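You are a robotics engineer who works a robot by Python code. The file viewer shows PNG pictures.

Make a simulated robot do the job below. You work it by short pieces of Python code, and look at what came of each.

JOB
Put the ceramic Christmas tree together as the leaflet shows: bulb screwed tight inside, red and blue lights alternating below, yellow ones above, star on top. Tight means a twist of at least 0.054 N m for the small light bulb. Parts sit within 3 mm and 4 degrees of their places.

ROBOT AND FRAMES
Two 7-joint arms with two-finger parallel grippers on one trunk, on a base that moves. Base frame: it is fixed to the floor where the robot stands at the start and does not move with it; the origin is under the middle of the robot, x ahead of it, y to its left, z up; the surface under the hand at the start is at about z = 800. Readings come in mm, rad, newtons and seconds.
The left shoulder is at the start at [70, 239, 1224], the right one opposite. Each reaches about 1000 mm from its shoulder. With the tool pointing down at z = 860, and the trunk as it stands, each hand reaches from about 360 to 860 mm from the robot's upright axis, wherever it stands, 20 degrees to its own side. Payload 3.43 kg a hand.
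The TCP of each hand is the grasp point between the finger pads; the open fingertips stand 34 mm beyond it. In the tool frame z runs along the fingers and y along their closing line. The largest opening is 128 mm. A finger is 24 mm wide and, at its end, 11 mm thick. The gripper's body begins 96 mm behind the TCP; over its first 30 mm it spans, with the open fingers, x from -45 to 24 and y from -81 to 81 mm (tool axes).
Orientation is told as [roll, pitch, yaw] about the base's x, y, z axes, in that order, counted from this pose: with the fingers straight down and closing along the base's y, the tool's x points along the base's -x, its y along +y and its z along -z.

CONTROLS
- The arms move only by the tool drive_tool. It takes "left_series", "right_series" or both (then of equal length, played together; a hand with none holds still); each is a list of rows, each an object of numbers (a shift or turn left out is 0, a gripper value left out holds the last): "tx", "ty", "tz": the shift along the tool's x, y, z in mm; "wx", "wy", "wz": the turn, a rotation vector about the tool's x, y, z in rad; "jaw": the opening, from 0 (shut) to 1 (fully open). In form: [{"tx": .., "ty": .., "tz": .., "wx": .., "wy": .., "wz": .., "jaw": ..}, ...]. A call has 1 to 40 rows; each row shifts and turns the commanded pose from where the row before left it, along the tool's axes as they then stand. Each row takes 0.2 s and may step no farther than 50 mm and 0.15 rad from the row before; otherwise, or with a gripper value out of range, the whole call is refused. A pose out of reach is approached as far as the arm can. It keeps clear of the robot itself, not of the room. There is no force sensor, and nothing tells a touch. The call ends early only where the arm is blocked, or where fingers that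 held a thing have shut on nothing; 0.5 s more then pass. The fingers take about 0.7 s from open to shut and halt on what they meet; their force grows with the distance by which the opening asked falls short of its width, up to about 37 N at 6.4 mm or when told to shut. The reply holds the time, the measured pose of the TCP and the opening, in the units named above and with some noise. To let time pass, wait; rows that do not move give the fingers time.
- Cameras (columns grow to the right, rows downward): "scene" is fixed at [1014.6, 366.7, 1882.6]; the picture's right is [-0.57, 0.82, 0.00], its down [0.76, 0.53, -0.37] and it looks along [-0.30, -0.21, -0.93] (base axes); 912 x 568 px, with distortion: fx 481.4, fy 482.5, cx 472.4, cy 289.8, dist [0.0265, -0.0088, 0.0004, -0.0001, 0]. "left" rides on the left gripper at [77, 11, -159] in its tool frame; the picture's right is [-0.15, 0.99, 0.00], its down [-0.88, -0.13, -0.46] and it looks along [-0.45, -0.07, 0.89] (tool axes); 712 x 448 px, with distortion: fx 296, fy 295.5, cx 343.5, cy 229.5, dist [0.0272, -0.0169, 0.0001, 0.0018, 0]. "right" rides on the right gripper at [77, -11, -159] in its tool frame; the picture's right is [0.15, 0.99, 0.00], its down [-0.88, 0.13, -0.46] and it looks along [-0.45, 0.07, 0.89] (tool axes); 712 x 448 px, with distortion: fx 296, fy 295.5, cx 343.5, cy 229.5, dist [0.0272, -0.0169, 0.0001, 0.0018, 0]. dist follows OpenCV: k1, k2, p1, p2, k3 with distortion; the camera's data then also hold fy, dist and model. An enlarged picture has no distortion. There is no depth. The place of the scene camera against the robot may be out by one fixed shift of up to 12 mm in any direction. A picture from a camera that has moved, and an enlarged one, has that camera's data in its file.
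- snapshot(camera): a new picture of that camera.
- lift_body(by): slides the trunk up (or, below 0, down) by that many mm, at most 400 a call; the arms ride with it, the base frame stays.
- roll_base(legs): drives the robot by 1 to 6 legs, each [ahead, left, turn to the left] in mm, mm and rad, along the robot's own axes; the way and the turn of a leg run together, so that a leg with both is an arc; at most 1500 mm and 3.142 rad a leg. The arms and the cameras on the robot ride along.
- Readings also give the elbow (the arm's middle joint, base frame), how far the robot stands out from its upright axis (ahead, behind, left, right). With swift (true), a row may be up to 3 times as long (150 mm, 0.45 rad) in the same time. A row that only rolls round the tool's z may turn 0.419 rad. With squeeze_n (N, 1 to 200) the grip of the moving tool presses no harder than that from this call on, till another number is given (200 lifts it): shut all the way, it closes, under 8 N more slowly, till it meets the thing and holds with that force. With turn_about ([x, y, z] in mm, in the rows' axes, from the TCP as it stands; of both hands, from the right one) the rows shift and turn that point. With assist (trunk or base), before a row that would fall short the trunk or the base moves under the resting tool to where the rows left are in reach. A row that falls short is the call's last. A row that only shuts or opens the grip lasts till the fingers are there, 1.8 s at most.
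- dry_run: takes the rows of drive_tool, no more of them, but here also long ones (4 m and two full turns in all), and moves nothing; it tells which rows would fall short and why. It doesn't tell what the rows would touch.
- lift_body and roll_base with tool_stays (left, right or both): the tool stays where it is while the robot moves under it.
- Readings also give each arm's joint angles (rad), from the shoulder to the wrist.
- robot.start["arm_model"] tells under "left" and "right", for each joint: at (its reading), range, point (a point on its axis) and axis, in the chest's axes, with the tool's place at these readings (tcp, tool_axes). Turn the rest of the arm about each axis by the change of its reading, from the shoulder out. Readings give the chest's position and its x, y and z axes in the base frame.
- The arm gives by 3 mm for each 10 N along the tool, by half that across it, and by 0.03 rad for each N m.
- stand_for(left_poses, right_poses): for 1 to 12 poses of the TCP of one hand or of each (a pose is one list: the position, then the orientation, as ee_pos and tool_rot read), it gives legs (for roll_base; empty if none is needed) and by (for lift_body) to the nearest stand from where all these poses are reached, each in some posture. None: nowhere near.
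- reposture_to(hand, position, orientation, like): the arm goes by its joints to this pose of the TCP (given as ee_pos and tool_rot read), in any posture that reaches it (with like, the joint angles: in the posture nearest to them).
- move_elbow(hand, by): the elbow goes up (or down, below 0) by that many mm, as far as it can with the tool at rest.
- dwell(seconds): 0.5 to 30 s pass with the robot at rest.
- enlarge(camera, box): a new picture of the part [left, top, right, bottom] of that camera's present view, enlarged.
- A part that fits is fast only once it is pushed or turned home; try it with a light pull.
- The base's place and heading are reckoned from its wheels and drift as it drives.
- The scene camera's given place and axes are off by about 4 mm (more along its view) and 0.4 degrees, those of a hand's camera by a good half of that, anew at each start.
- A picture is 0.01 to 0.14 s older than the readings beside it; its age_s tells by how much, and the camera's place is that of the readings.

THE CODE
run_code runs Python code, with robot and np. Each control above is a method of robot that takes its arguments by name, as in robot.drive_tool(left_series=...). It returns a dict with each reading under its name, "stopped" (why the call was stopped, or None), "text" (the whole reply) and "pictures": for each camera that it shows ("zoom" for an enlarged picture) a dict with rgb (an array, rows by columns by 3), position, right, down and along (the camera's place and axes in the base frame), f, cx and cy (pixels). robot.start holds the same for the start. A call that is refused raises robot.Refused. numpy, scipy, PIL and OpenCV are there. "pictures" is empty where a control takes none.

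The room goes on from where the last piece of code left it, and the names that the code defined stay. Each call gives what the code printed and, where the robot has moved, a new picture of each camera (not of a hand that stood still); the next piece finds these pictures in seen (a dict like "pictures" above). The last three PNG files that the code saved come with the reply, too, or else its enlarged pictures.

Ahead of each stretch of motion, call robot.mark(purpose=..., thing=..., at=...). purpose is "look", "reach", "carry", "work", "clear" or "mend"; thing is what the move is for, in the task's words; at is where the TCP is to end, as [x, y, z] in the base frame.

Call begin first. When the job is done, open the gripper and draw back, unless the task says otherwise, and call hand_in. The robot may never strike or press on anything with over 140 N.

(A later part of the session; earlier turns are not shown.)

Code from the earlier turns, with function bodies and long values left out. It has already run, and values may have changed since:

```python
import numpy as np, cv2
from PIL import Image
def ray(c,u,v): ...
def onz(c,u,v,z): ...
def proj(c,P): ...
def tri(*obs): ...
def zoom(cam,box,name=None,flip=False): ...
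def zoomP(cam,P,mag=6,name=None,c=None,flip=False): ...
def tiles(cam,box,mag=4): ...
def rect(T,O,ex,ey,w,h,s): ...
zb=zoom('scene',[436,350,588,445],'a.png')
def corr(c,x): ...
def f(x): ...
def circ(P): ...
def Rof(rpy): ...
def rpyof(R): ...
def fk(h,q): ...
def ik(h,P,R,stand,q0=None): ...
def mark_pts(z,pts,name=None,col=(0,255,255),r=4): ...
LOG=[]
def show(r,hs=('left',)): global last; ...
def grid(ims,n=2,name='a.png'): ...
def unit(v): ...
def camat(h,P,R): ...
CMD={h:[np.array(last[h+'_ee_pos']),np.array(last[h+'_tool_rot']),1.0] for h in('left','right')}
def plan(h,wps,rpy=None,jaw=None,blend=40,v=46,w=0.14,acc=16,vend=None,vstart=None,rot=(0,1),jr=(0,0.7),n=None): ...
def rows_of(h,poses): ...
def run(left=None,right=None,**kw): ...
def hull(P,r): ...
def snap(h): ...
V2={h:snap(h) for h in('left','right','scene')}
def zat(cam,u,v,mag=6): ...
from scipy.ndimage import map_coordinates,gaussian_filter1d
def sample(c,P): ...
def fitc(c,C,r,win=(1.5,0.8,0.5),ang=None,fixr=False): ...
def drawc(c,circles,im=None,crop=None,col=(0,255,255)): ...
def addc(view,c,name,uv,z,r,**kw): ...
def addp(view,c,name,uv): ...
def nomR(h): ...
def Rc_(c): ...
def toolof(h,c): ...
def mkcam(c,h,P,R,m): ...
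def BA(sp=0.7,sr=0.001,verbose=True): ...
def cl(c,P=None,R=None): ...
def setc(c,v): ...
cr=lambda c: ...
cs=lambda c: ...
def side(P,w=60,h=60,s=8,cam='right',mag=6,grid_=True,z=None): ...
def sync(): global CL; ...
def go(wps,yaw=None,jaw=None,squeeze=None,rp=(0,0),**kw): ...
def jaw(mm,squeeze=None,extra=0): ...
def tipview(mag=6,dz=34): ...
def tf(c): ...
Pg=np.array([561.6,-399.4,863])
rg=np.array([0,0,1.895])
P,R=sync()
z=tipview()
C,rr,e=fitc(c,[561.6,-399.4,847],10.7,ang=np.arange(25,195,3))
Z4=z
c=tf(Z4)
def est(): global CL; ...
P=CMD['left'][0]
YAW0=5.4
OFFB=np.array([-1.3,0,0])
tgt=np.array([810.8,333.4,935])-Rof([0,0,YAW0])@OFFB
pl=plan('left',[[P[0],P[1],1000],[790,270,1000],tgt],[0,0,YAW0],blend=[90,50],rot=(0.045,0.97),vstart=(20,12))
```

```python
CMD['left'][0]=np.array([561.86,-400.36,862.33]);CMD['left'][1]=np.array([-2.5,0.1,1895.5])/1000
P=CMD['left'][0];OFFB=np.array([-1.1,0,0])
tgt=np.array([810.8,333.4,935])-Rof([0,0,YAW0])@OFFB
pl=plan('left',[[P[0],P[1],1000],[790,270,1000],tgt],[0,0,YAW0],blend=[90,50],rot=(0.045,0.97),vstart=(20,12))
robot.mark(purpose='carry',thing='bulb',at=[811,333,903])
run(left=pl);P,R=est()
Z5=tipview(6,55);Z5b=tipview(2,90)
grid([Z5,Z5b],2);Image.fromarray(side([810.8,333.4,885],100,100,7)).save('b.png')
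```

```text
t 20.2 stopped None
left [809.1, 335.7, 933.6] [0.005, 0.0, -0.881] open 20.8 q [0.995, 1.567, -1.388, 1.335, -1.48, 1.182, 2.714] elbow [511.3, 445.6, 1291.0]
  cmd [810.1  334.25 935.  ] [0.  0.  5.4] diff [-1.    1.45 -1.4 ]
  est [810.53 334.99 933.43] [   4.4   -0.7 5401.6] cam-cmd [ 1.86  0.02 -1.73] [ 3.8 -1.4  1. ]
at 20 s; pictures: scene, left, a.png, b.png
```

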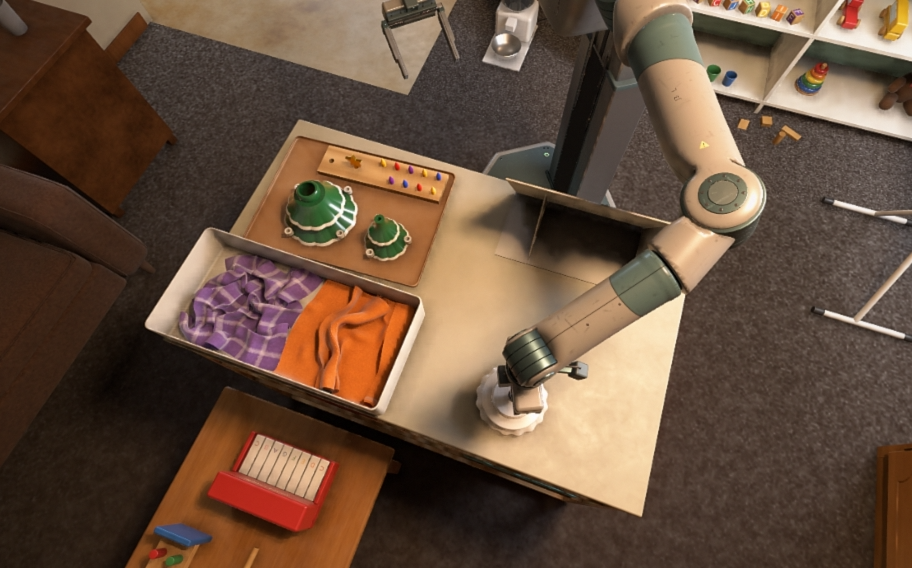

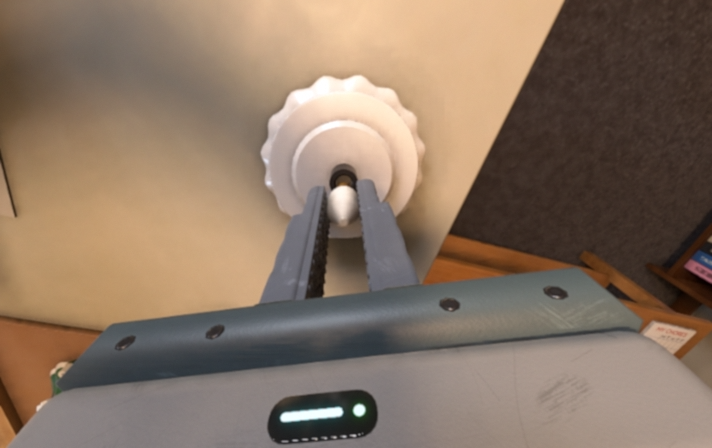

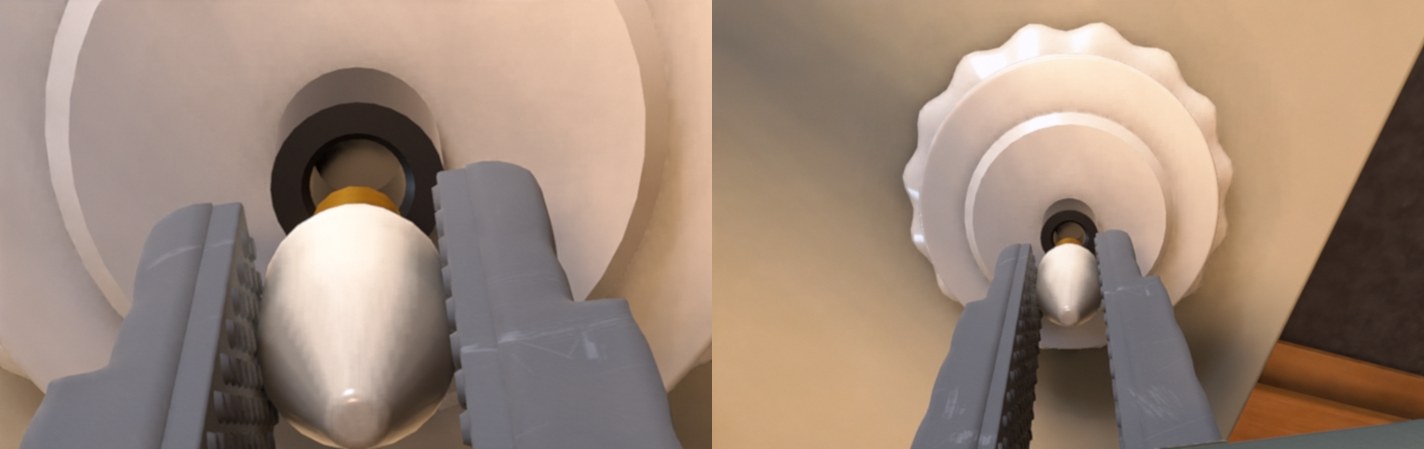

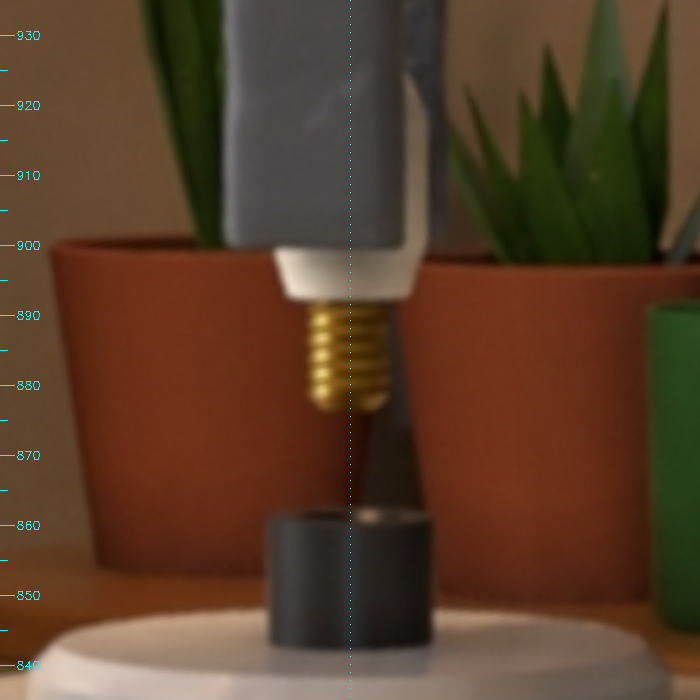

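```python
c=cl(Z5,P,R)
SK,rr,e=fitc(c,onz(c,358,187,860.5),12,ang=np.degrees(YAW0)+180+np.arange(-100,100,3));print(SK,rr,e,'tool',R.T@(SK-P))
print(fitc(c,onz(c,358,187,860.5),7.6,ang=np.degrees(YAW0)+180+np.arange(-100,100,3)))
cb=cl(Z5b,P,R)
for z,r_ in((843,41),(832,67)): print(fitc(cb,[SK[0],SK[1],z],r_,ang=np.degrees(YAW0)+180+np.arange(-120,120,3)))
print('screw tip',P+R@[-0.8,0,57.5])
zz=cr(zat('right',*proj(cr(V2['right']),np.array([810.8,333.4,875]))))
im=side([810.8,333.4,884],24,24,30,grid_=False,z=zz)
prof=im[:,215:260].mean((1,2));from scipy.signal import find_peaks
pk=find_peaks(gaussian_filter1d(prof,6),prominence=8)[0];print(896-pk/30,np.diff(pk)/30)
grid([im,zb['rgb'][200:340,400:540].repeat(5,0).repeat(5,1)])
ZS0=zat('scene',512,398)
```

```text
[811.49 334.27 860.5 ] 11.902099289844902 0.01336117028020362 tool [-1.11 -0.04 72.94]
(array([810.67, 335.22, 860.5 ]), np.float64(6.465115355652668), 0.11910542863359408)
(array([811.32, 334.4 , 843.  ]), np.float64(41.76757556760991), 0.01711731805579575)
(array([811.12, 335.13, 832.  ]), np.float64(66.28195440602092), 0.06652660699285207)
screw tip [811.26 334.5  875.94]
[893.67 889.37 886.93 884.33 881.9  879.3 ] [4.3  2.43 2.6  2.43 2.6 ]
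at 20 s; pictures: a.png
```

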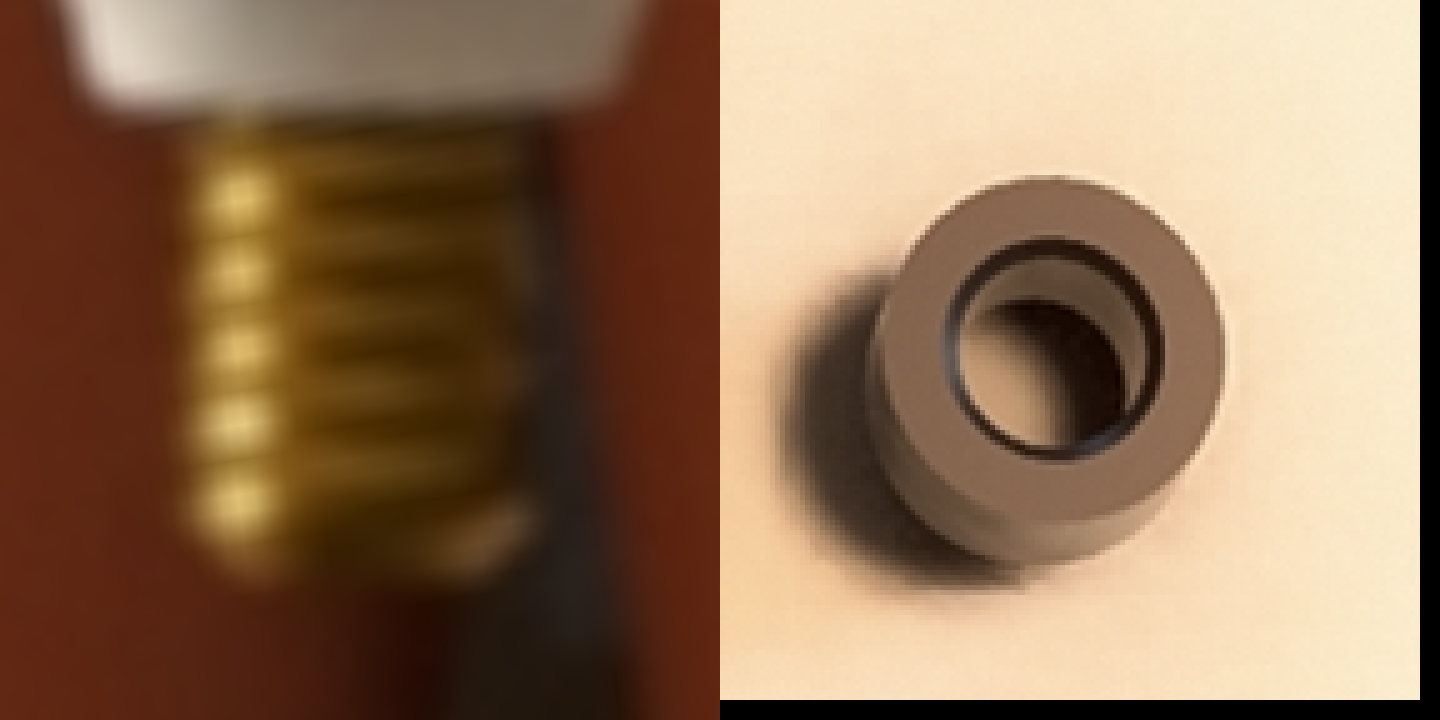

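```python
Pc=CMD['left'][0].copy();ZC0=Pc[2]-15.3   # commanded z at which the tip is level with the socket's top
go([Pc+[0.2,-0.1,-15.3-6]],v=8,acc=5);P,R=est()
def bulbview(n='a.png'):
    a=side([810.8,333.4,868],56,56,8);z=tipview(6,40);grid([z,a],2,n);return z,a
BV=[bulbview()]
```

```text
rows 5
t 21.6 stopped None
left [810.0, 335.4, 911.7] [0.005, 0.0, -0.881] open 20.8 q [0.962, 1.546, -1.407, 1.312, -1.468, 1.133, 2.707] elbow [515.6, 436.9, 1283.1]
  cmd [810.3  334.15 913.7 ] [0.  0.  5.4] diff [-0.3   1.25 -2.  ]
  est [810.77 334.54 911.26] [   4.3   -1.6 5401.1] cam-cmd [ 1.24 -0.47 -2.89] [ 3.5 -3.2  0.1]
at 22 s; pictures: scene, left, a.png
```

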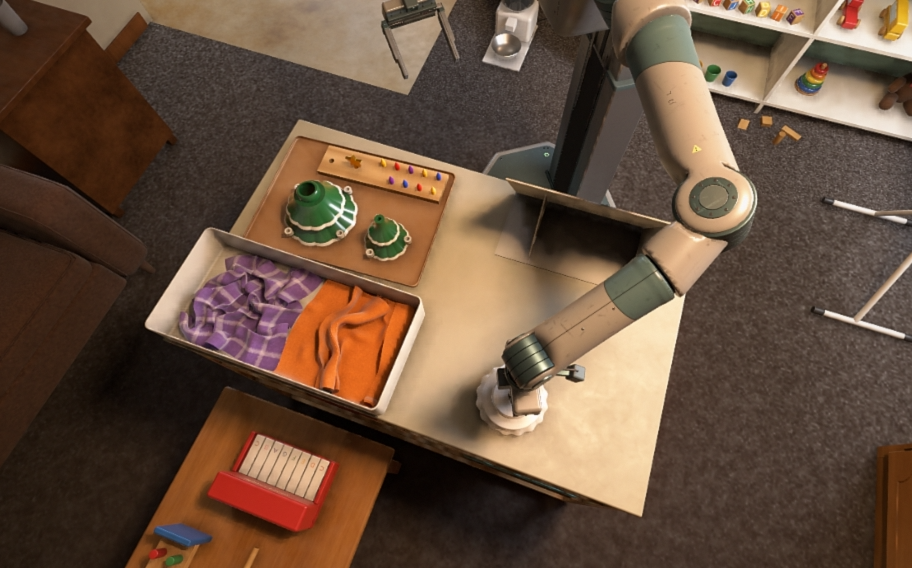

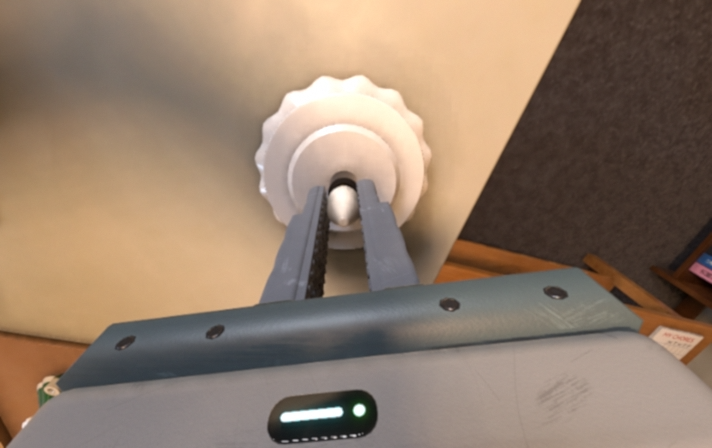

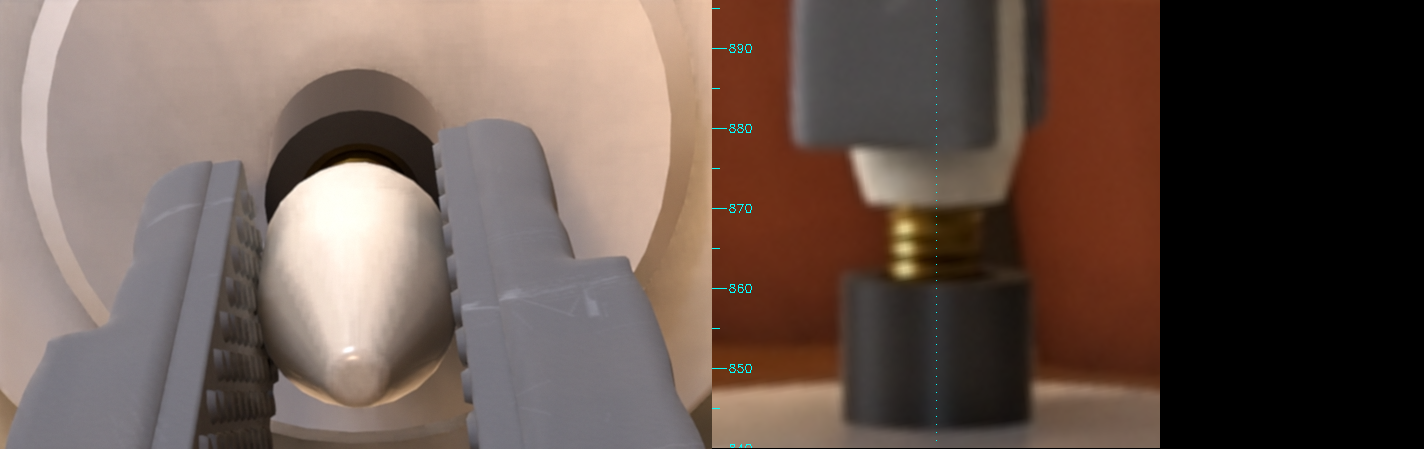

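```python
go([CMD['left'][0]+[0,0,-4]],v=4,acc=4);P,R=est();BV.append(bulbview())
def edgez(a,x0,x1,z0,z1,top=896,s=8,sign=0):
    p=gaussian_filter1d(a[:,x0:x1].astype(float).mean(1),2,axis=0,order=1);p=np.linalg.norm(p,axis=1) if sign==0 else sign*p.mean(1)
    i0=int((top-z1)*s);i=i0+p[i0:int((top-z0)*s)].argmax();d=(p[i-1]-p[i+1])/(2*(p[i-1]-2*p[i]+p[i+1]));return top-(i+d)/s
for z,a in BV: g=edgez(a,236,262,859,876,sign=-1);b=edgez(a,170,220,840.5,846);print(round(g,2),round(b,2),round(g-b,2))
```

```text
rows 2
t 22.3 stopped None
left [810.2, 335.2, 908.8] [-0.004, -0.002, -0.881] open 20.8 q [0.96, 1.541, -1.407, 1.299, -1.457, 1.131, 2.695] elbow [513.7, 438.7, 1283.5]
  cmd [810.3  334.15 909.7 ] [0.  0.  5.4] diff [-0.1   1.05 -0.9 ]
  est [811.15 335.19 909.63] [  -3.    -2.5 5401.7] cam-cmd [1.8  1.04 0.76] [-2.1 -3.   1.2]
870.37 842.34 28.03
868.3 842.14 26.15
at 22 s; pictures: scene, a.png
```

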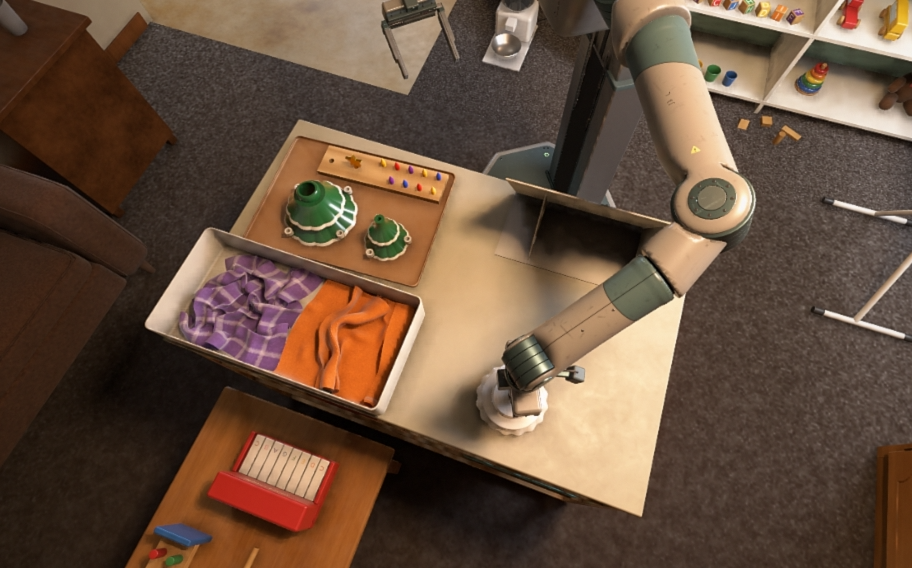

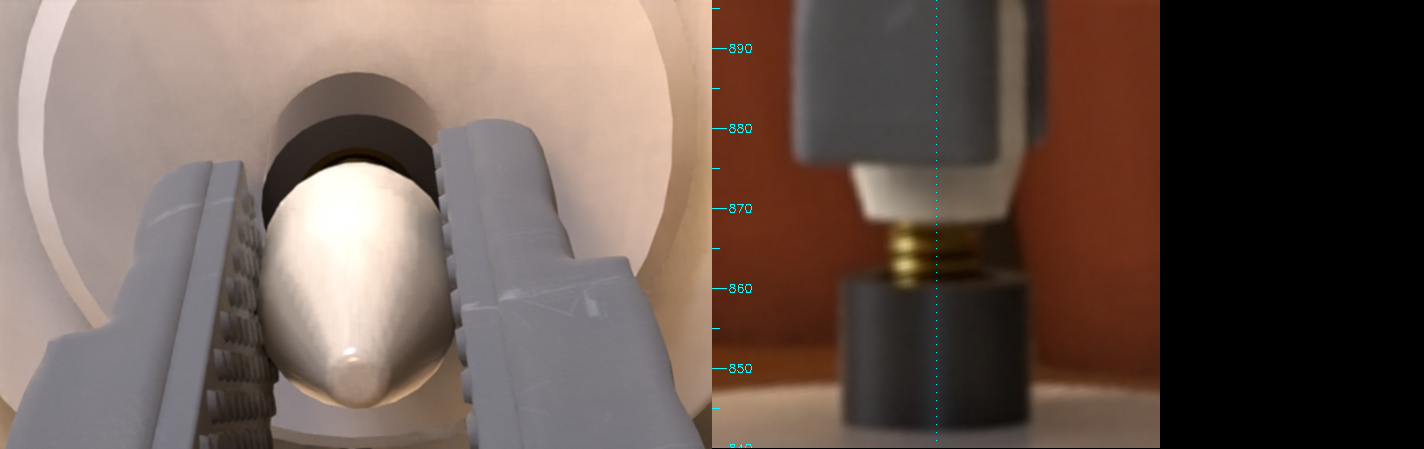

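```python
AX=CMD['left'][0]+Rof(CMD['left'][1])@np.array([-0.9,0,0]);print(AX)
def screw(dyaw,dz,off,n=None):
    P,r,_=CMD['left'];n=n or int(np.ceil(abs(dyaw)/0.145));out=[]
    for k in range(1,n+1):
        rr=np.array([0,0,r[2]+dyaw*k/n]);p=np.array([AX[0],AX[1],P[2]+dz*k/n])-Rof(rr)@np.array(off,float);out.append((p,rr,None))
    return out
pl=screw(-5.55,-2.0,[-0.9,0,0]);print(len(pl),robot.dry_run(left_series=rows_of('left',pl))['text'])
robot.mark(purpose='work',thing='bulb',at=[810,334,907])
run(left=pl);P,R=est();BV.append(bulbview())
def gap():
    for z,a in BV[-3:]: g=edgez(a,236,262,859,876,sign=-1);b=edgez(a,170,220,840.5,846);print('glass',round(g,2),'foot',round(b,2),round(g-b,2))
gap()
ZS1=zat('scene',512,398);grid([ZS0,ZS1],2,'b.png')
```

```text
[810.87 333.45 909.7 ]
39 every row is in reach
t 30.6 stopped None
left [809.8, 333.8, 906.8] [-0.002, -0.004, -0.141] open 20.8 q [0.768, 1.538, -1.215, 1.302, -1.466, 1.126, -2.843] elbow [514.8, 438.6, 1279.0]
  cmd [809.98 333.59 907.7 ] [ 0.    0.   -0.15] diff [-0.18  0.21 -0.9 ]
  est [810.58 333.66 907.12] [  -2.3   -4.7 -141.4] cam-cmd [ 1.38 -0.08 -0.26] [-2.5 -5.4  8.2]
glass 870.37 foot 842.34 28.03
glass 868.3 foot 842.14 26.15
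glass 865.58 foot 841.97 23.61
at 31 s; pictures: scene, left, a.png, b.png
```

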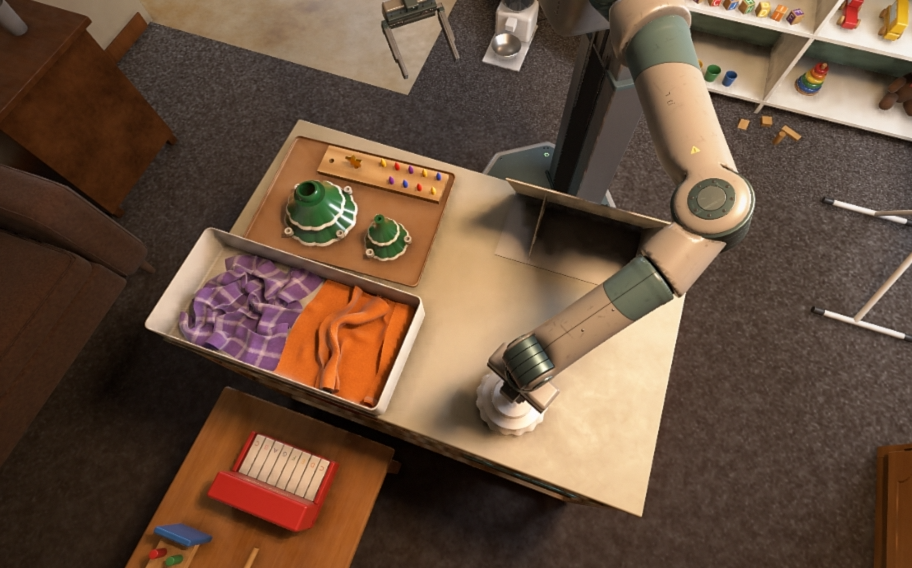

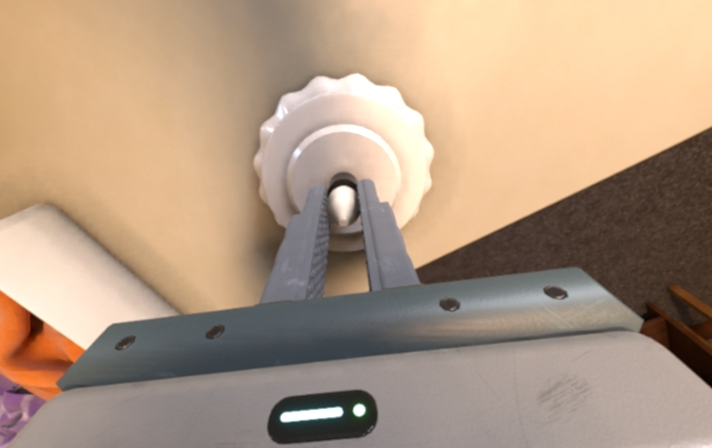

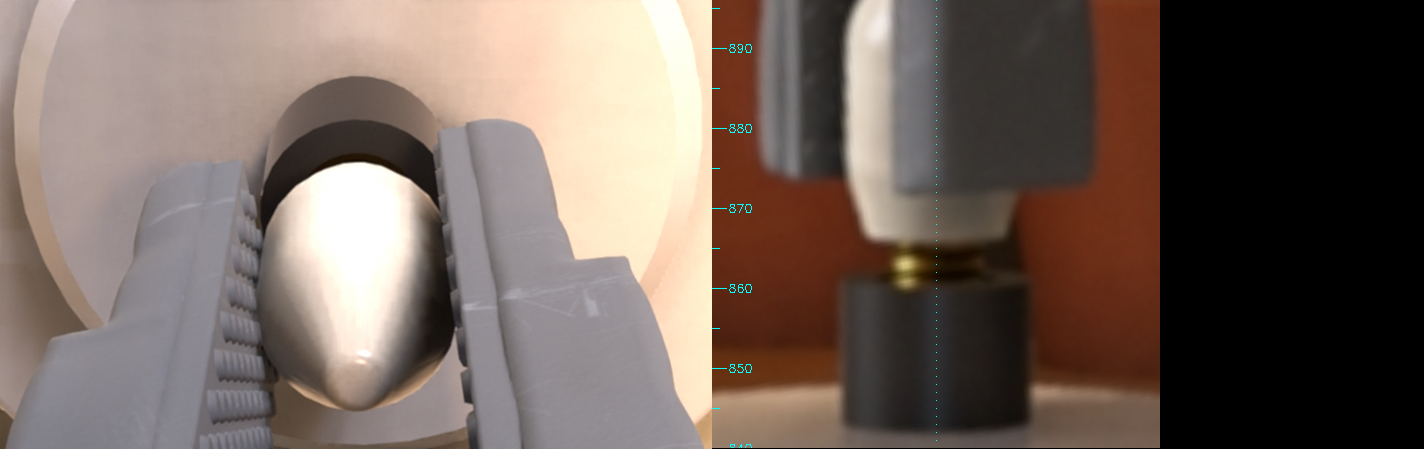

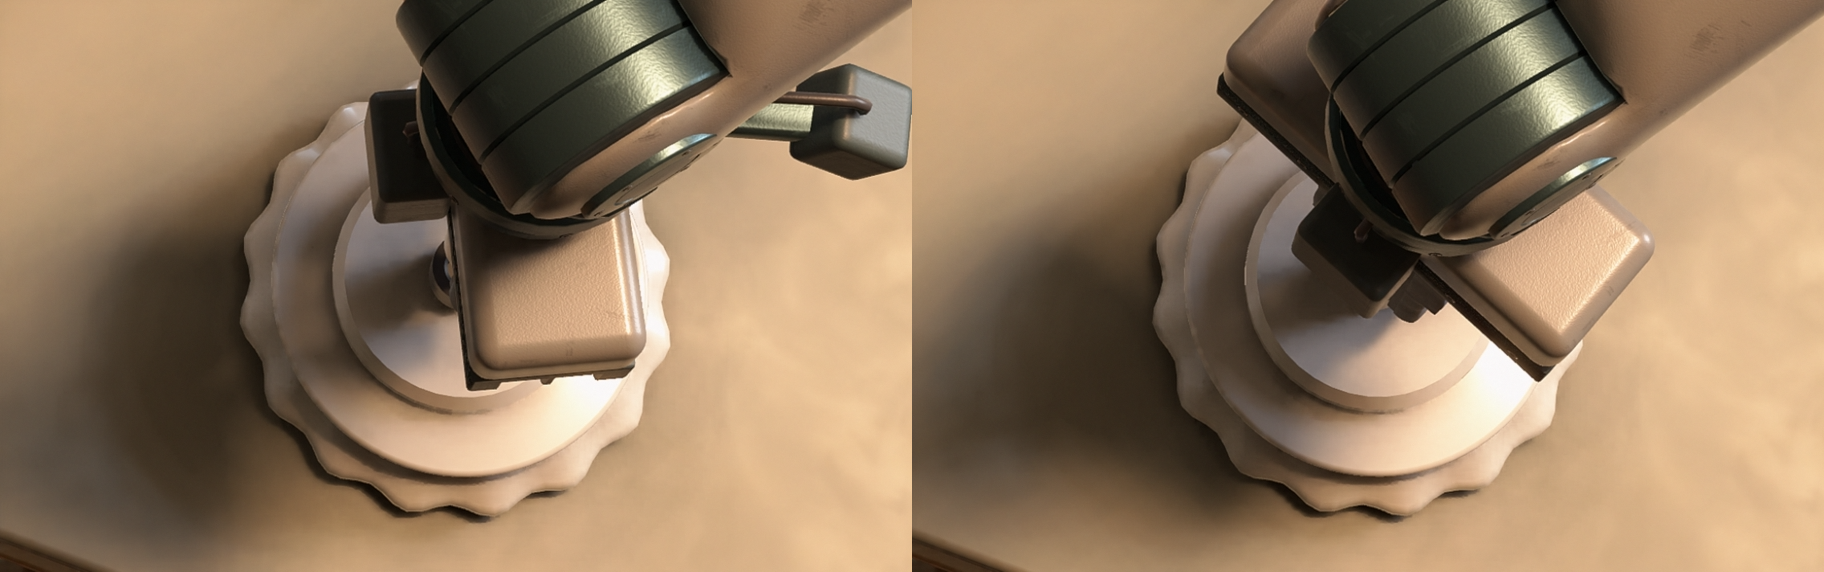

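```python
def rewind(dyaw,dz=0):
    P,r,_=CMD['left'];P2=np.array([AX[0],AX[1],P[2]+dz]);n=int(np.ceil(dyaw/0.4))
    out=[(P,r,34/128)]
    if np.linalg.norm(P2-P)>0.05: out.append((P2,r+[0,0,0.1],None));a0=0.1
    else: P2=P;a0=0
    return out+[(P2,r+[0,0,a0+(dyaw-a0)*k/n],None) for k in range(1,n+1)]
run(left=rewind(5.55,1.2));P,R=est();BV.append(bulbview('b.png'));gap()
c=cl(BV[-1][0],P,R);C,rr,e=fitc(c,SK,11.9,ang=np.degrees(YAW0)+180+np.arange(-80,80,3));print(C,rr,'tool',R.T@(C-P))
```

```text
t 34.9 stopped None
left [810.8, 334.5, 903.6] [0.003, -0.003, -0.877] open 33.9 q [0.648, 1.536, -1.091, 1.304, -1.477, 1.129, 2.705] elbow [512.6, 435.5, 1279.5]
  cmd [810.87 333.45 908.9 ] [0.  0.  5.4] diff [-0.07  1.05 -5.3 ]
  est [811.11 333.7  904.34] [   2.7   -4.1 5405.3] cam-cmd [ 0.54 -0.55 -3.82] [ 2.5 -5.3  4.5]
glass 868.3 foot 842.14 26.15
glass 865.58 foot 841.97 23.61
glass 865.84 foot 842.17 23.67
[812.04 333.54 860.5 ] 11.864620405293172 tool [-0.54  0.49 43.84]
at 35 s; pictures: scene, left, b.png
```

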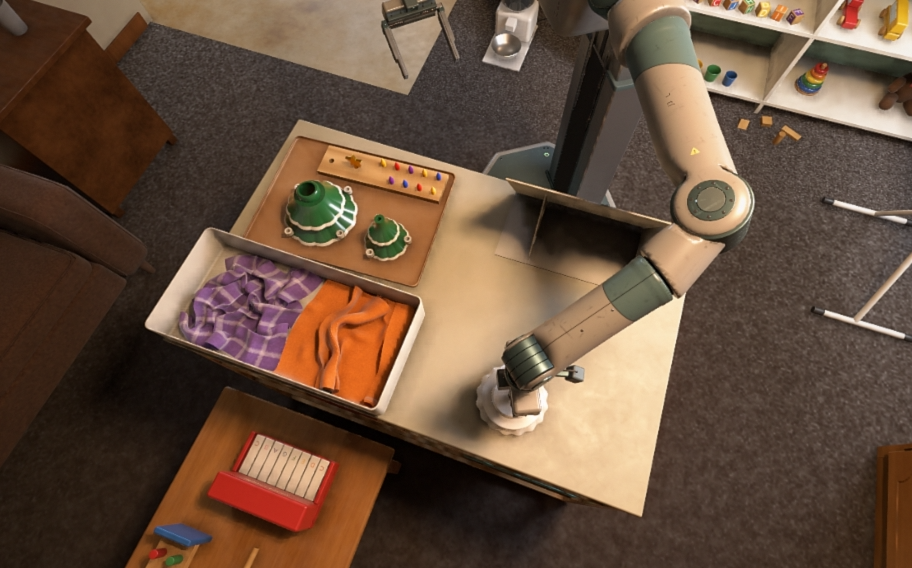

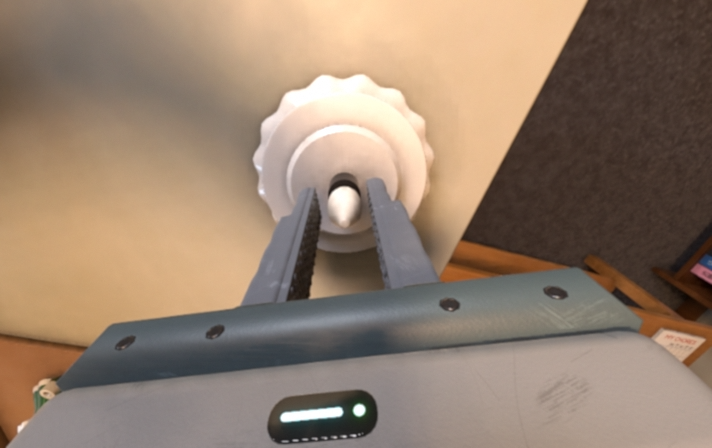

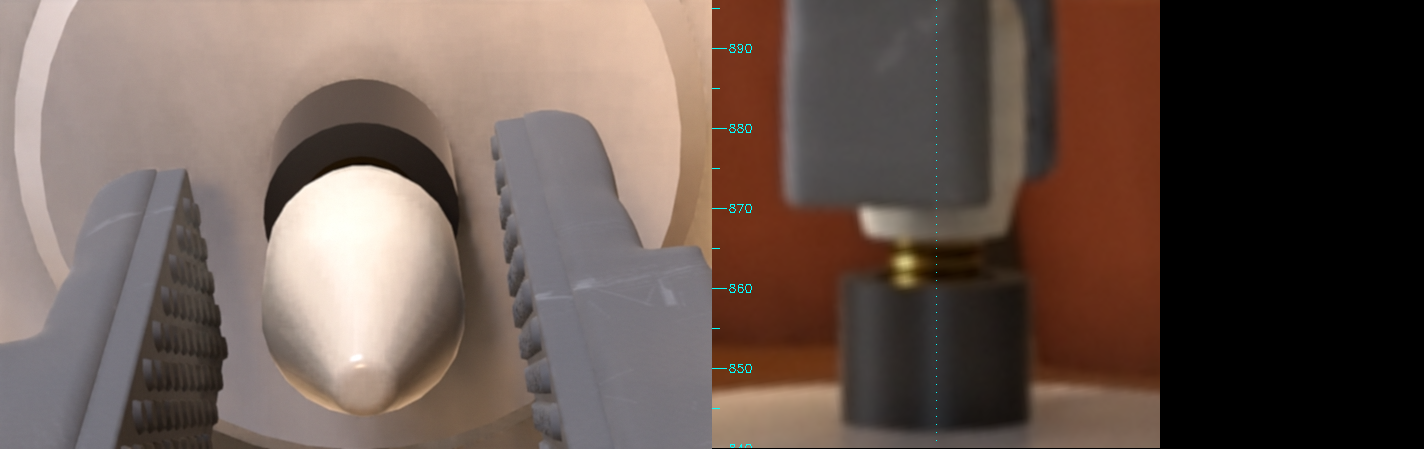

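```python
AX[:2]+=[0.3,0]
P,r,_=CMD['left']
run(left=[(P,r,0.0)]+screw(-5.55,-2.3,[0,0,0]),squeeze_n=5);P,R=est();BV.append(bulbview());gap()
ZS2=zat('scene',512,398);grid([ZS1,ZS2],2,'b.png')
```

```text
t 44.4 stopped None
left [810.8, 334.6, 901.4] [-0.003, -0.005, -0.149] open 21.1 q [0.525, 1.527, -0.963, 1.293, -1.478, 1.129, -2.855] elbow [513.0, 440.9, 1272.7]
  cmd [811.17 333.45 906.6 ] [ 0.    0.   -0.15] diff [-0.37  1.15 -5.2 ]
  est [811.37 334.25 902.43] [  -4.9   -6.2 -148.7] cam-cmd [ 0.76  0.46 -3.15] [-6.7 -7.4  1.6]
glass 865.58 foot 841.97 23.61
glass 865.84 foot 842.17 23.67
glass 863.46 foot 842.01 21.45
at 44 s; pictures: scene, left, a.png, b.png
```

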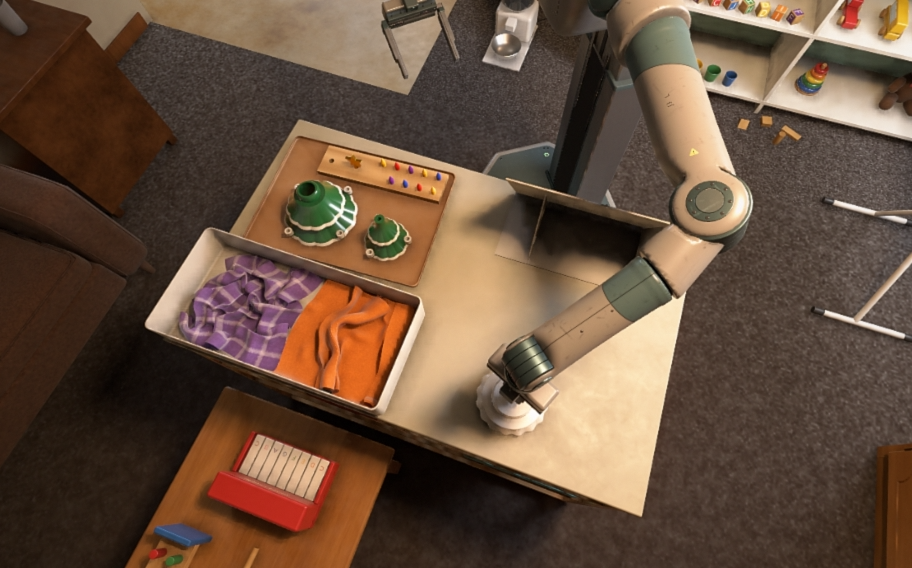

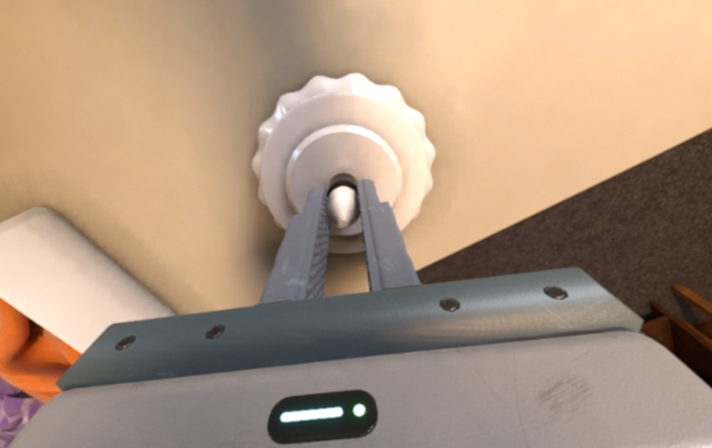

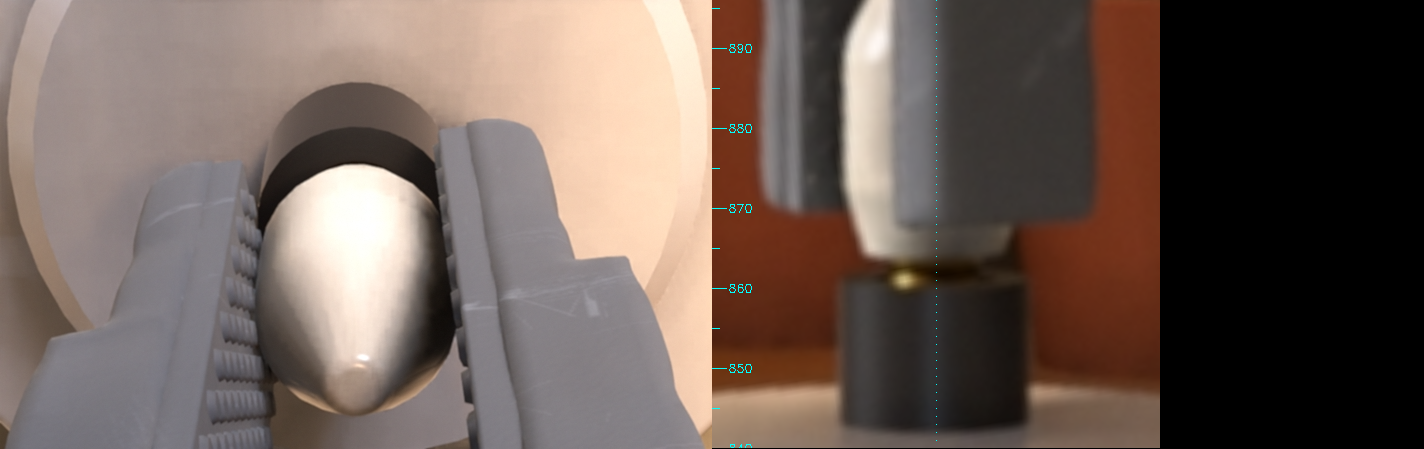

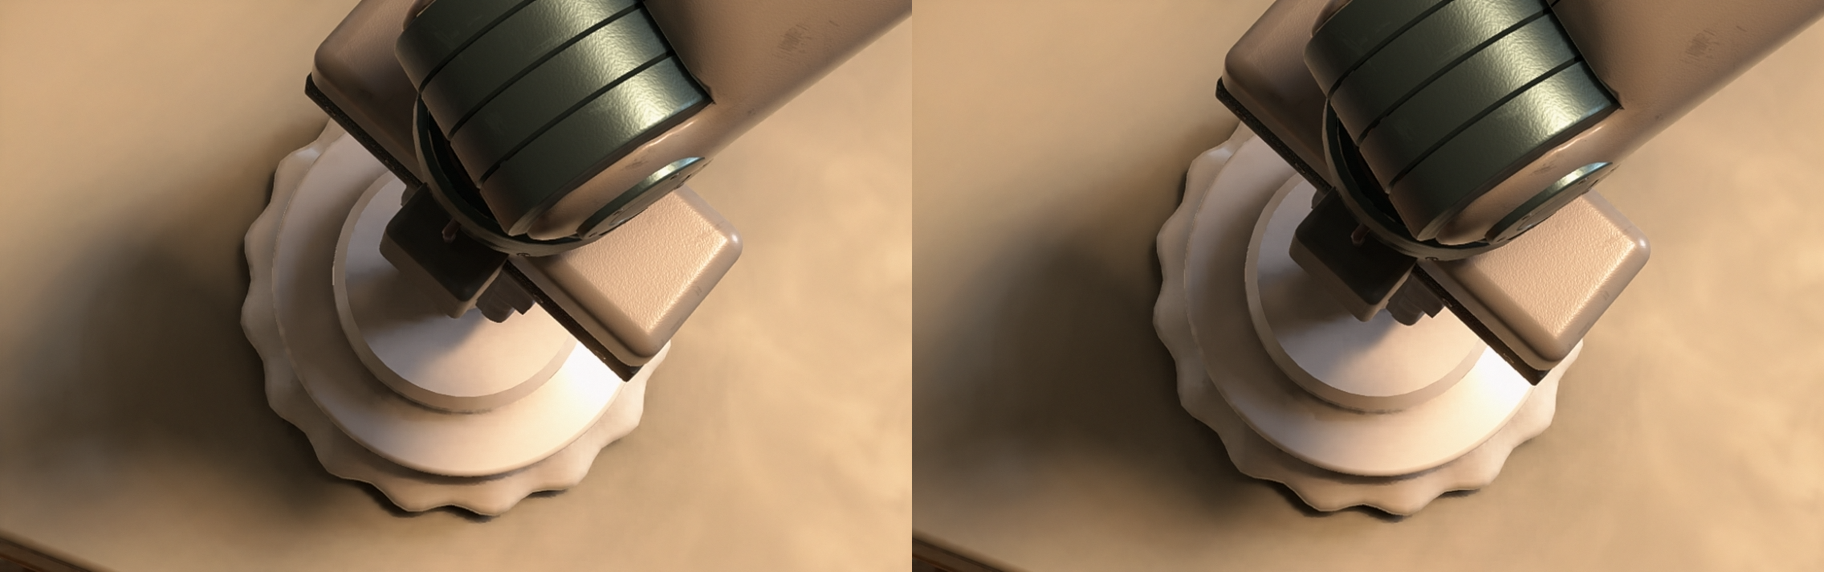

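```python
run(left=rewind(5.55,1.5));P,R=est();BV.append(bulbview('c.png'))
c=cl(BV[-1][0],P,R);C,rr,e=fitc(c,SK,11.9,ang=np.degrees(YAW0)+180+np.arange(-80,80,3));o=R.T@(C-P);print(C,rr,'tool',o)
assert np.hypot(o[0],o[1])<1.5 and P[2]>900
P,r,_=CMD['left']
run(left=[(P,r,0.0)]+screw(-4.4,-1.8,[0,0,0]),squeeze_n=5);P,R=est();BV.append(bulbview());gap()
ZS3=zat('scene',512,398);grid([ZS2,ZS3],2,'b.png')
```

```text
t 48.4 stopped None
left [810.4, 334.2, 900.8] [-0.003, -0.005, -0.876] open 33.9 q [0.466, 1.525, -0.897, 1.293, -1.484, 1.138, 2.702] elbow [512.5, 440.5, 1271.6]
  cmd [811.17 333.45 908.1 ] [0.  0.  5.4] diff [-0.77  0.75 -7.3 ]
  est [810.92 334.35 901.45] [  -3.1   -4.9 5407.1] cam-cmd [ 0.28  1.04 -5.99] [-3.2 -4.8  7.1]
[811.59 333.66 860.5 ] 11.877952169320755 tool [-0.75  0.2  40.96]
t 56.5 stopped None
left [810.7, 333.5, 900.5] [-0.004, 0.007, 0.999] open 20.7 q [0.403, 1.515, -0.826, 1.285, -1.491, 1.147, -1.712] elbow [511.4, 435.2, 1265.1]
  cmd [811.17 333.45 906.3 ] [0. 0. 1.] diff [-0.47  0.05 -5.8 ]
  est [811.13 333.54 900.28] [ -4.    6.6 998.6] cam-cmd [ 0.39  0.13 -6.23] [-4.   6.2 -1.8]
glass 863.46 foot 842.01 21.45
glass 863.73 foot 842.09 21.64
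glass 861.93 foot 842.01 19.92
at 56 s; pictures: scene, left, c.png, a.png, b.png
```

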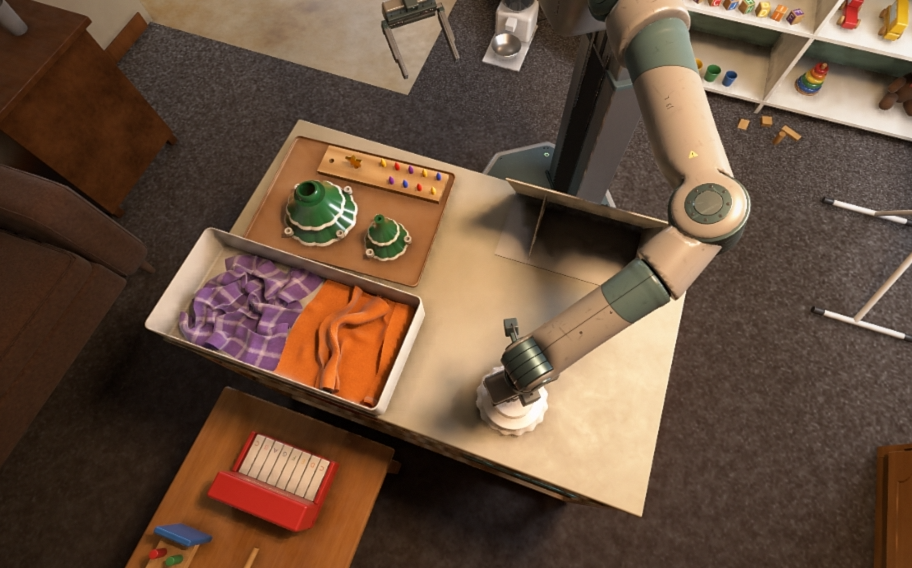

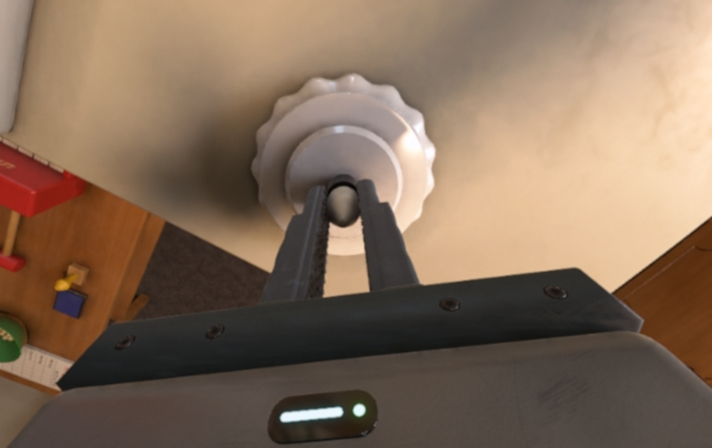

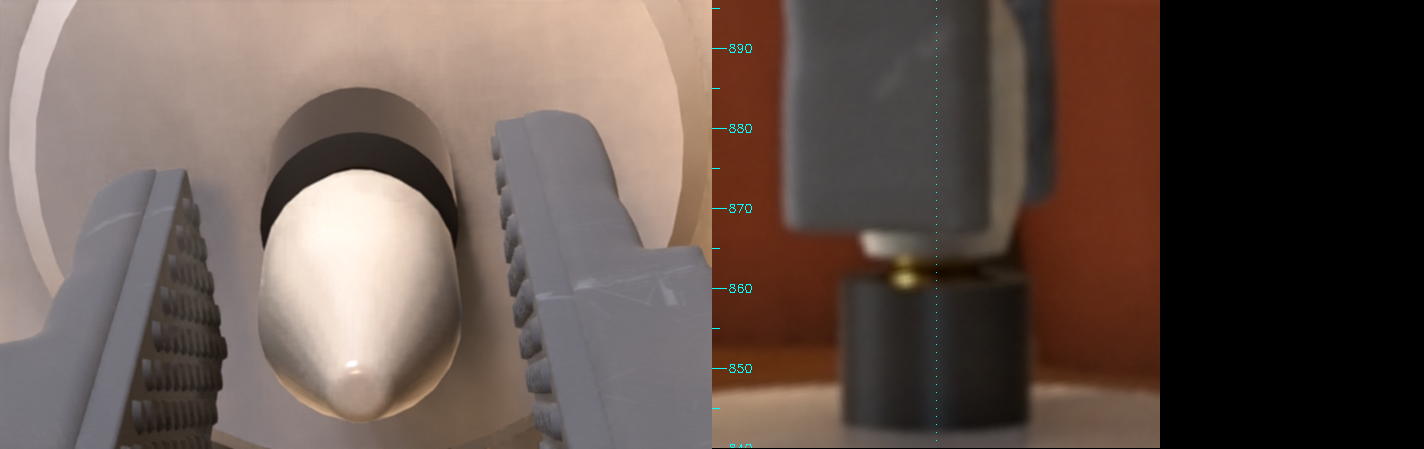

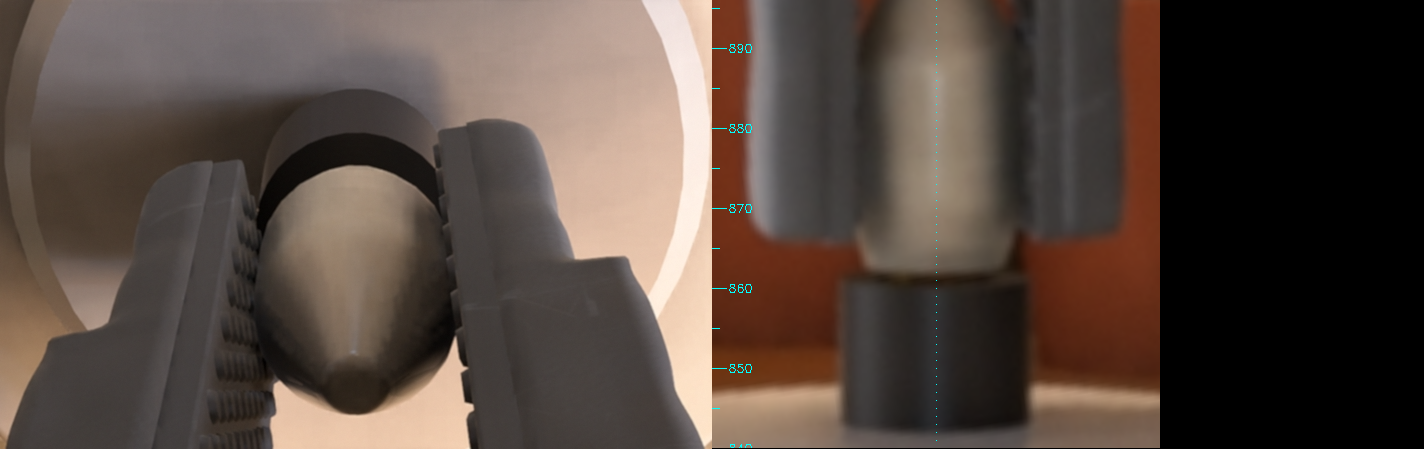

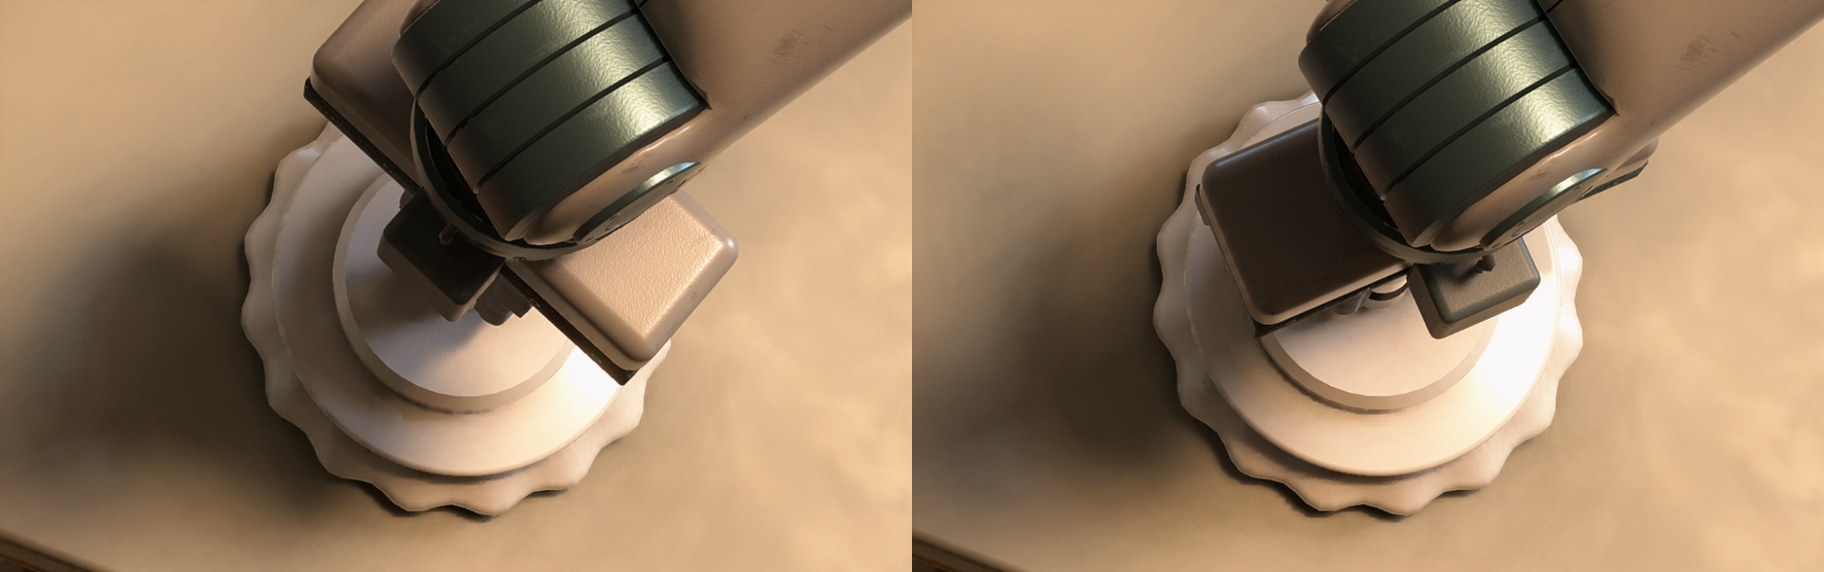

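```python
def outline(c,C,r,ang,w=0.7):
    a=np.radians(ang);D=np.c_[np.cos(a),np.sin(a),0*a];rr=r+np.linspace(-w,w,141)
    I=sample(c,np.array(C)+rr[None,:,None]*D[:,None,:]);g=np.linalg.norm(gaussian_filter1d(I,10,axis=1,order=1,mode='nearest'),axis=2)
    return rr[g.argmax(1)]
def facets(zs,zt):
    ang=np.arange(-50,50,0.5);Y=[]
    for z in zs:
        c=tf(z);C,rr,e=fitc(c,[-0.7,0,zt],10.6,ang=np.arange(-50,50,2));y=outline(c,C,rr,ang);Y.append(y-np.polyval(np.polyfit(ang,y,4),ang))
    return ang,np.mean(Y,0)
im=np.full((900,1000,3),255,np.uint8)
for i,((z,a),zt) in enumerate(zip(BV,[35,35,35,32,32,31,31])):
    ang,y=facets([z],zt);H={N:(y*np.exp(1j*N*np.radians(ang))).mean()*2 for N in(16,18,20,22,24,28,32)}
    print(i,{N:(round(abs(h),3),round(np.degrees(np.angle(h))/N,1)) for N,h in H.items()})
    cv2.polylines(im,[np.c_[(ang+50)*10,70+i*125-y*600].astype(np.int32)],False,(0,0,0))
Image.fromarray(im).save('a.png')
```

```text
0 {16: (np.float64(0.01), np.float64(7.8)), 18: (np.float64(0.024), np.float64(6.7)), 20: (np.float64(0.009), np.float64(5.0)), 22: (np.float64(0.017), np.float64(-0.9)), 24: (np.float64(0.019), np.float64(-0.8)), 28: (np.float64(0.003), np.float64(3.6)), 32: (np.float64(0.012), np.float64(2.0))}
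1 {16: (np.float64(0.013), np.float64(7.6)), 18: (np.float64(0.027), np.float64(6.6)), 20: (np.float64(0.005), np.float64(5.8)), 22: (np.float64(0.018), np.float64(-1.7)), 24: (np.float64(0.017), np.float64(-0.8)), 28: (np.float64(0.002), np.float64(2.8)), 32: (np.float64(0.013), np.float64(1.6))}
2 {16: (np.float64(0.016), np.float64(4.9)), 18: (np.float64(0.032), np.float64(4.5)), 20: (np.float64(0.004), np.float64(3.0)), 22: (np.float64(0.02), np.float64(-3.8)), 24: (np.float64(0.014), np.float64(-2.5)), 28: (np.float64(0.003), np.float64(0.8)), 32: (np.float64(0.011), np.float64(1.2))}
3 {16: (np.float64(0.014), np.float64(10.0)), 18: (np.float64(0.02), np.float64(8.1)), 20: (np.float64(0.004), np.float64(8.5)), 22: (np.float64(0.012), np.float64(0.1)), 24: (np.float64(0.018), np.float64(1.3)), 28: (np.float64(0.003), np.float64(3.3)), 32: (np.float64(0.013), np.float64(2.4))}
4 {16: (np.float64(0.013), np.float64(7.4)), 18: (np.float64(0.026), np.float64(6.5)), 20: (np.float64(0.004), np.float64(6.3)), 22: (np.float64(0.014), np.float64(-1.5)), 24: (np.float64(0.013), np.float64(-0.0)), 28: (np.float64(0.003), np.float64(2.0)), 32: (np.float64(0.014), np.float64(2.4))}
5 {16: (np.float64(0.011), np.float64(-8.8)), 18: (np.float64(0.013), np.float64(-9.1)), 20: (np.float64(0.007), np.float64(-7.9)), 22: (np.float64(0.009), np.float64(3.7)), 24: (np.float64(0.015), np.float64(3.3)), 28: (np.float64(0.011), np.float64(-6.2)), 32: (np.float64(0.011), np.float64(3.7))}
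6 {16: (np.float64(0.006), np.float64(-9.8)), 18: (np.float64(0.012), np.float64(-9.1)), 20: (np.float64(0.007), np.float64(-7.8)), 22: (np.float64(0.013), np.float64(3.1)), 24: (np.float64(0.023), np.float64(2.7)), 28: (np.float64(0.007), np.float64(-5.1)), 32: (np.float64(0.012), np.float64(3.5))}
at 56 s; pictures: a.png
```

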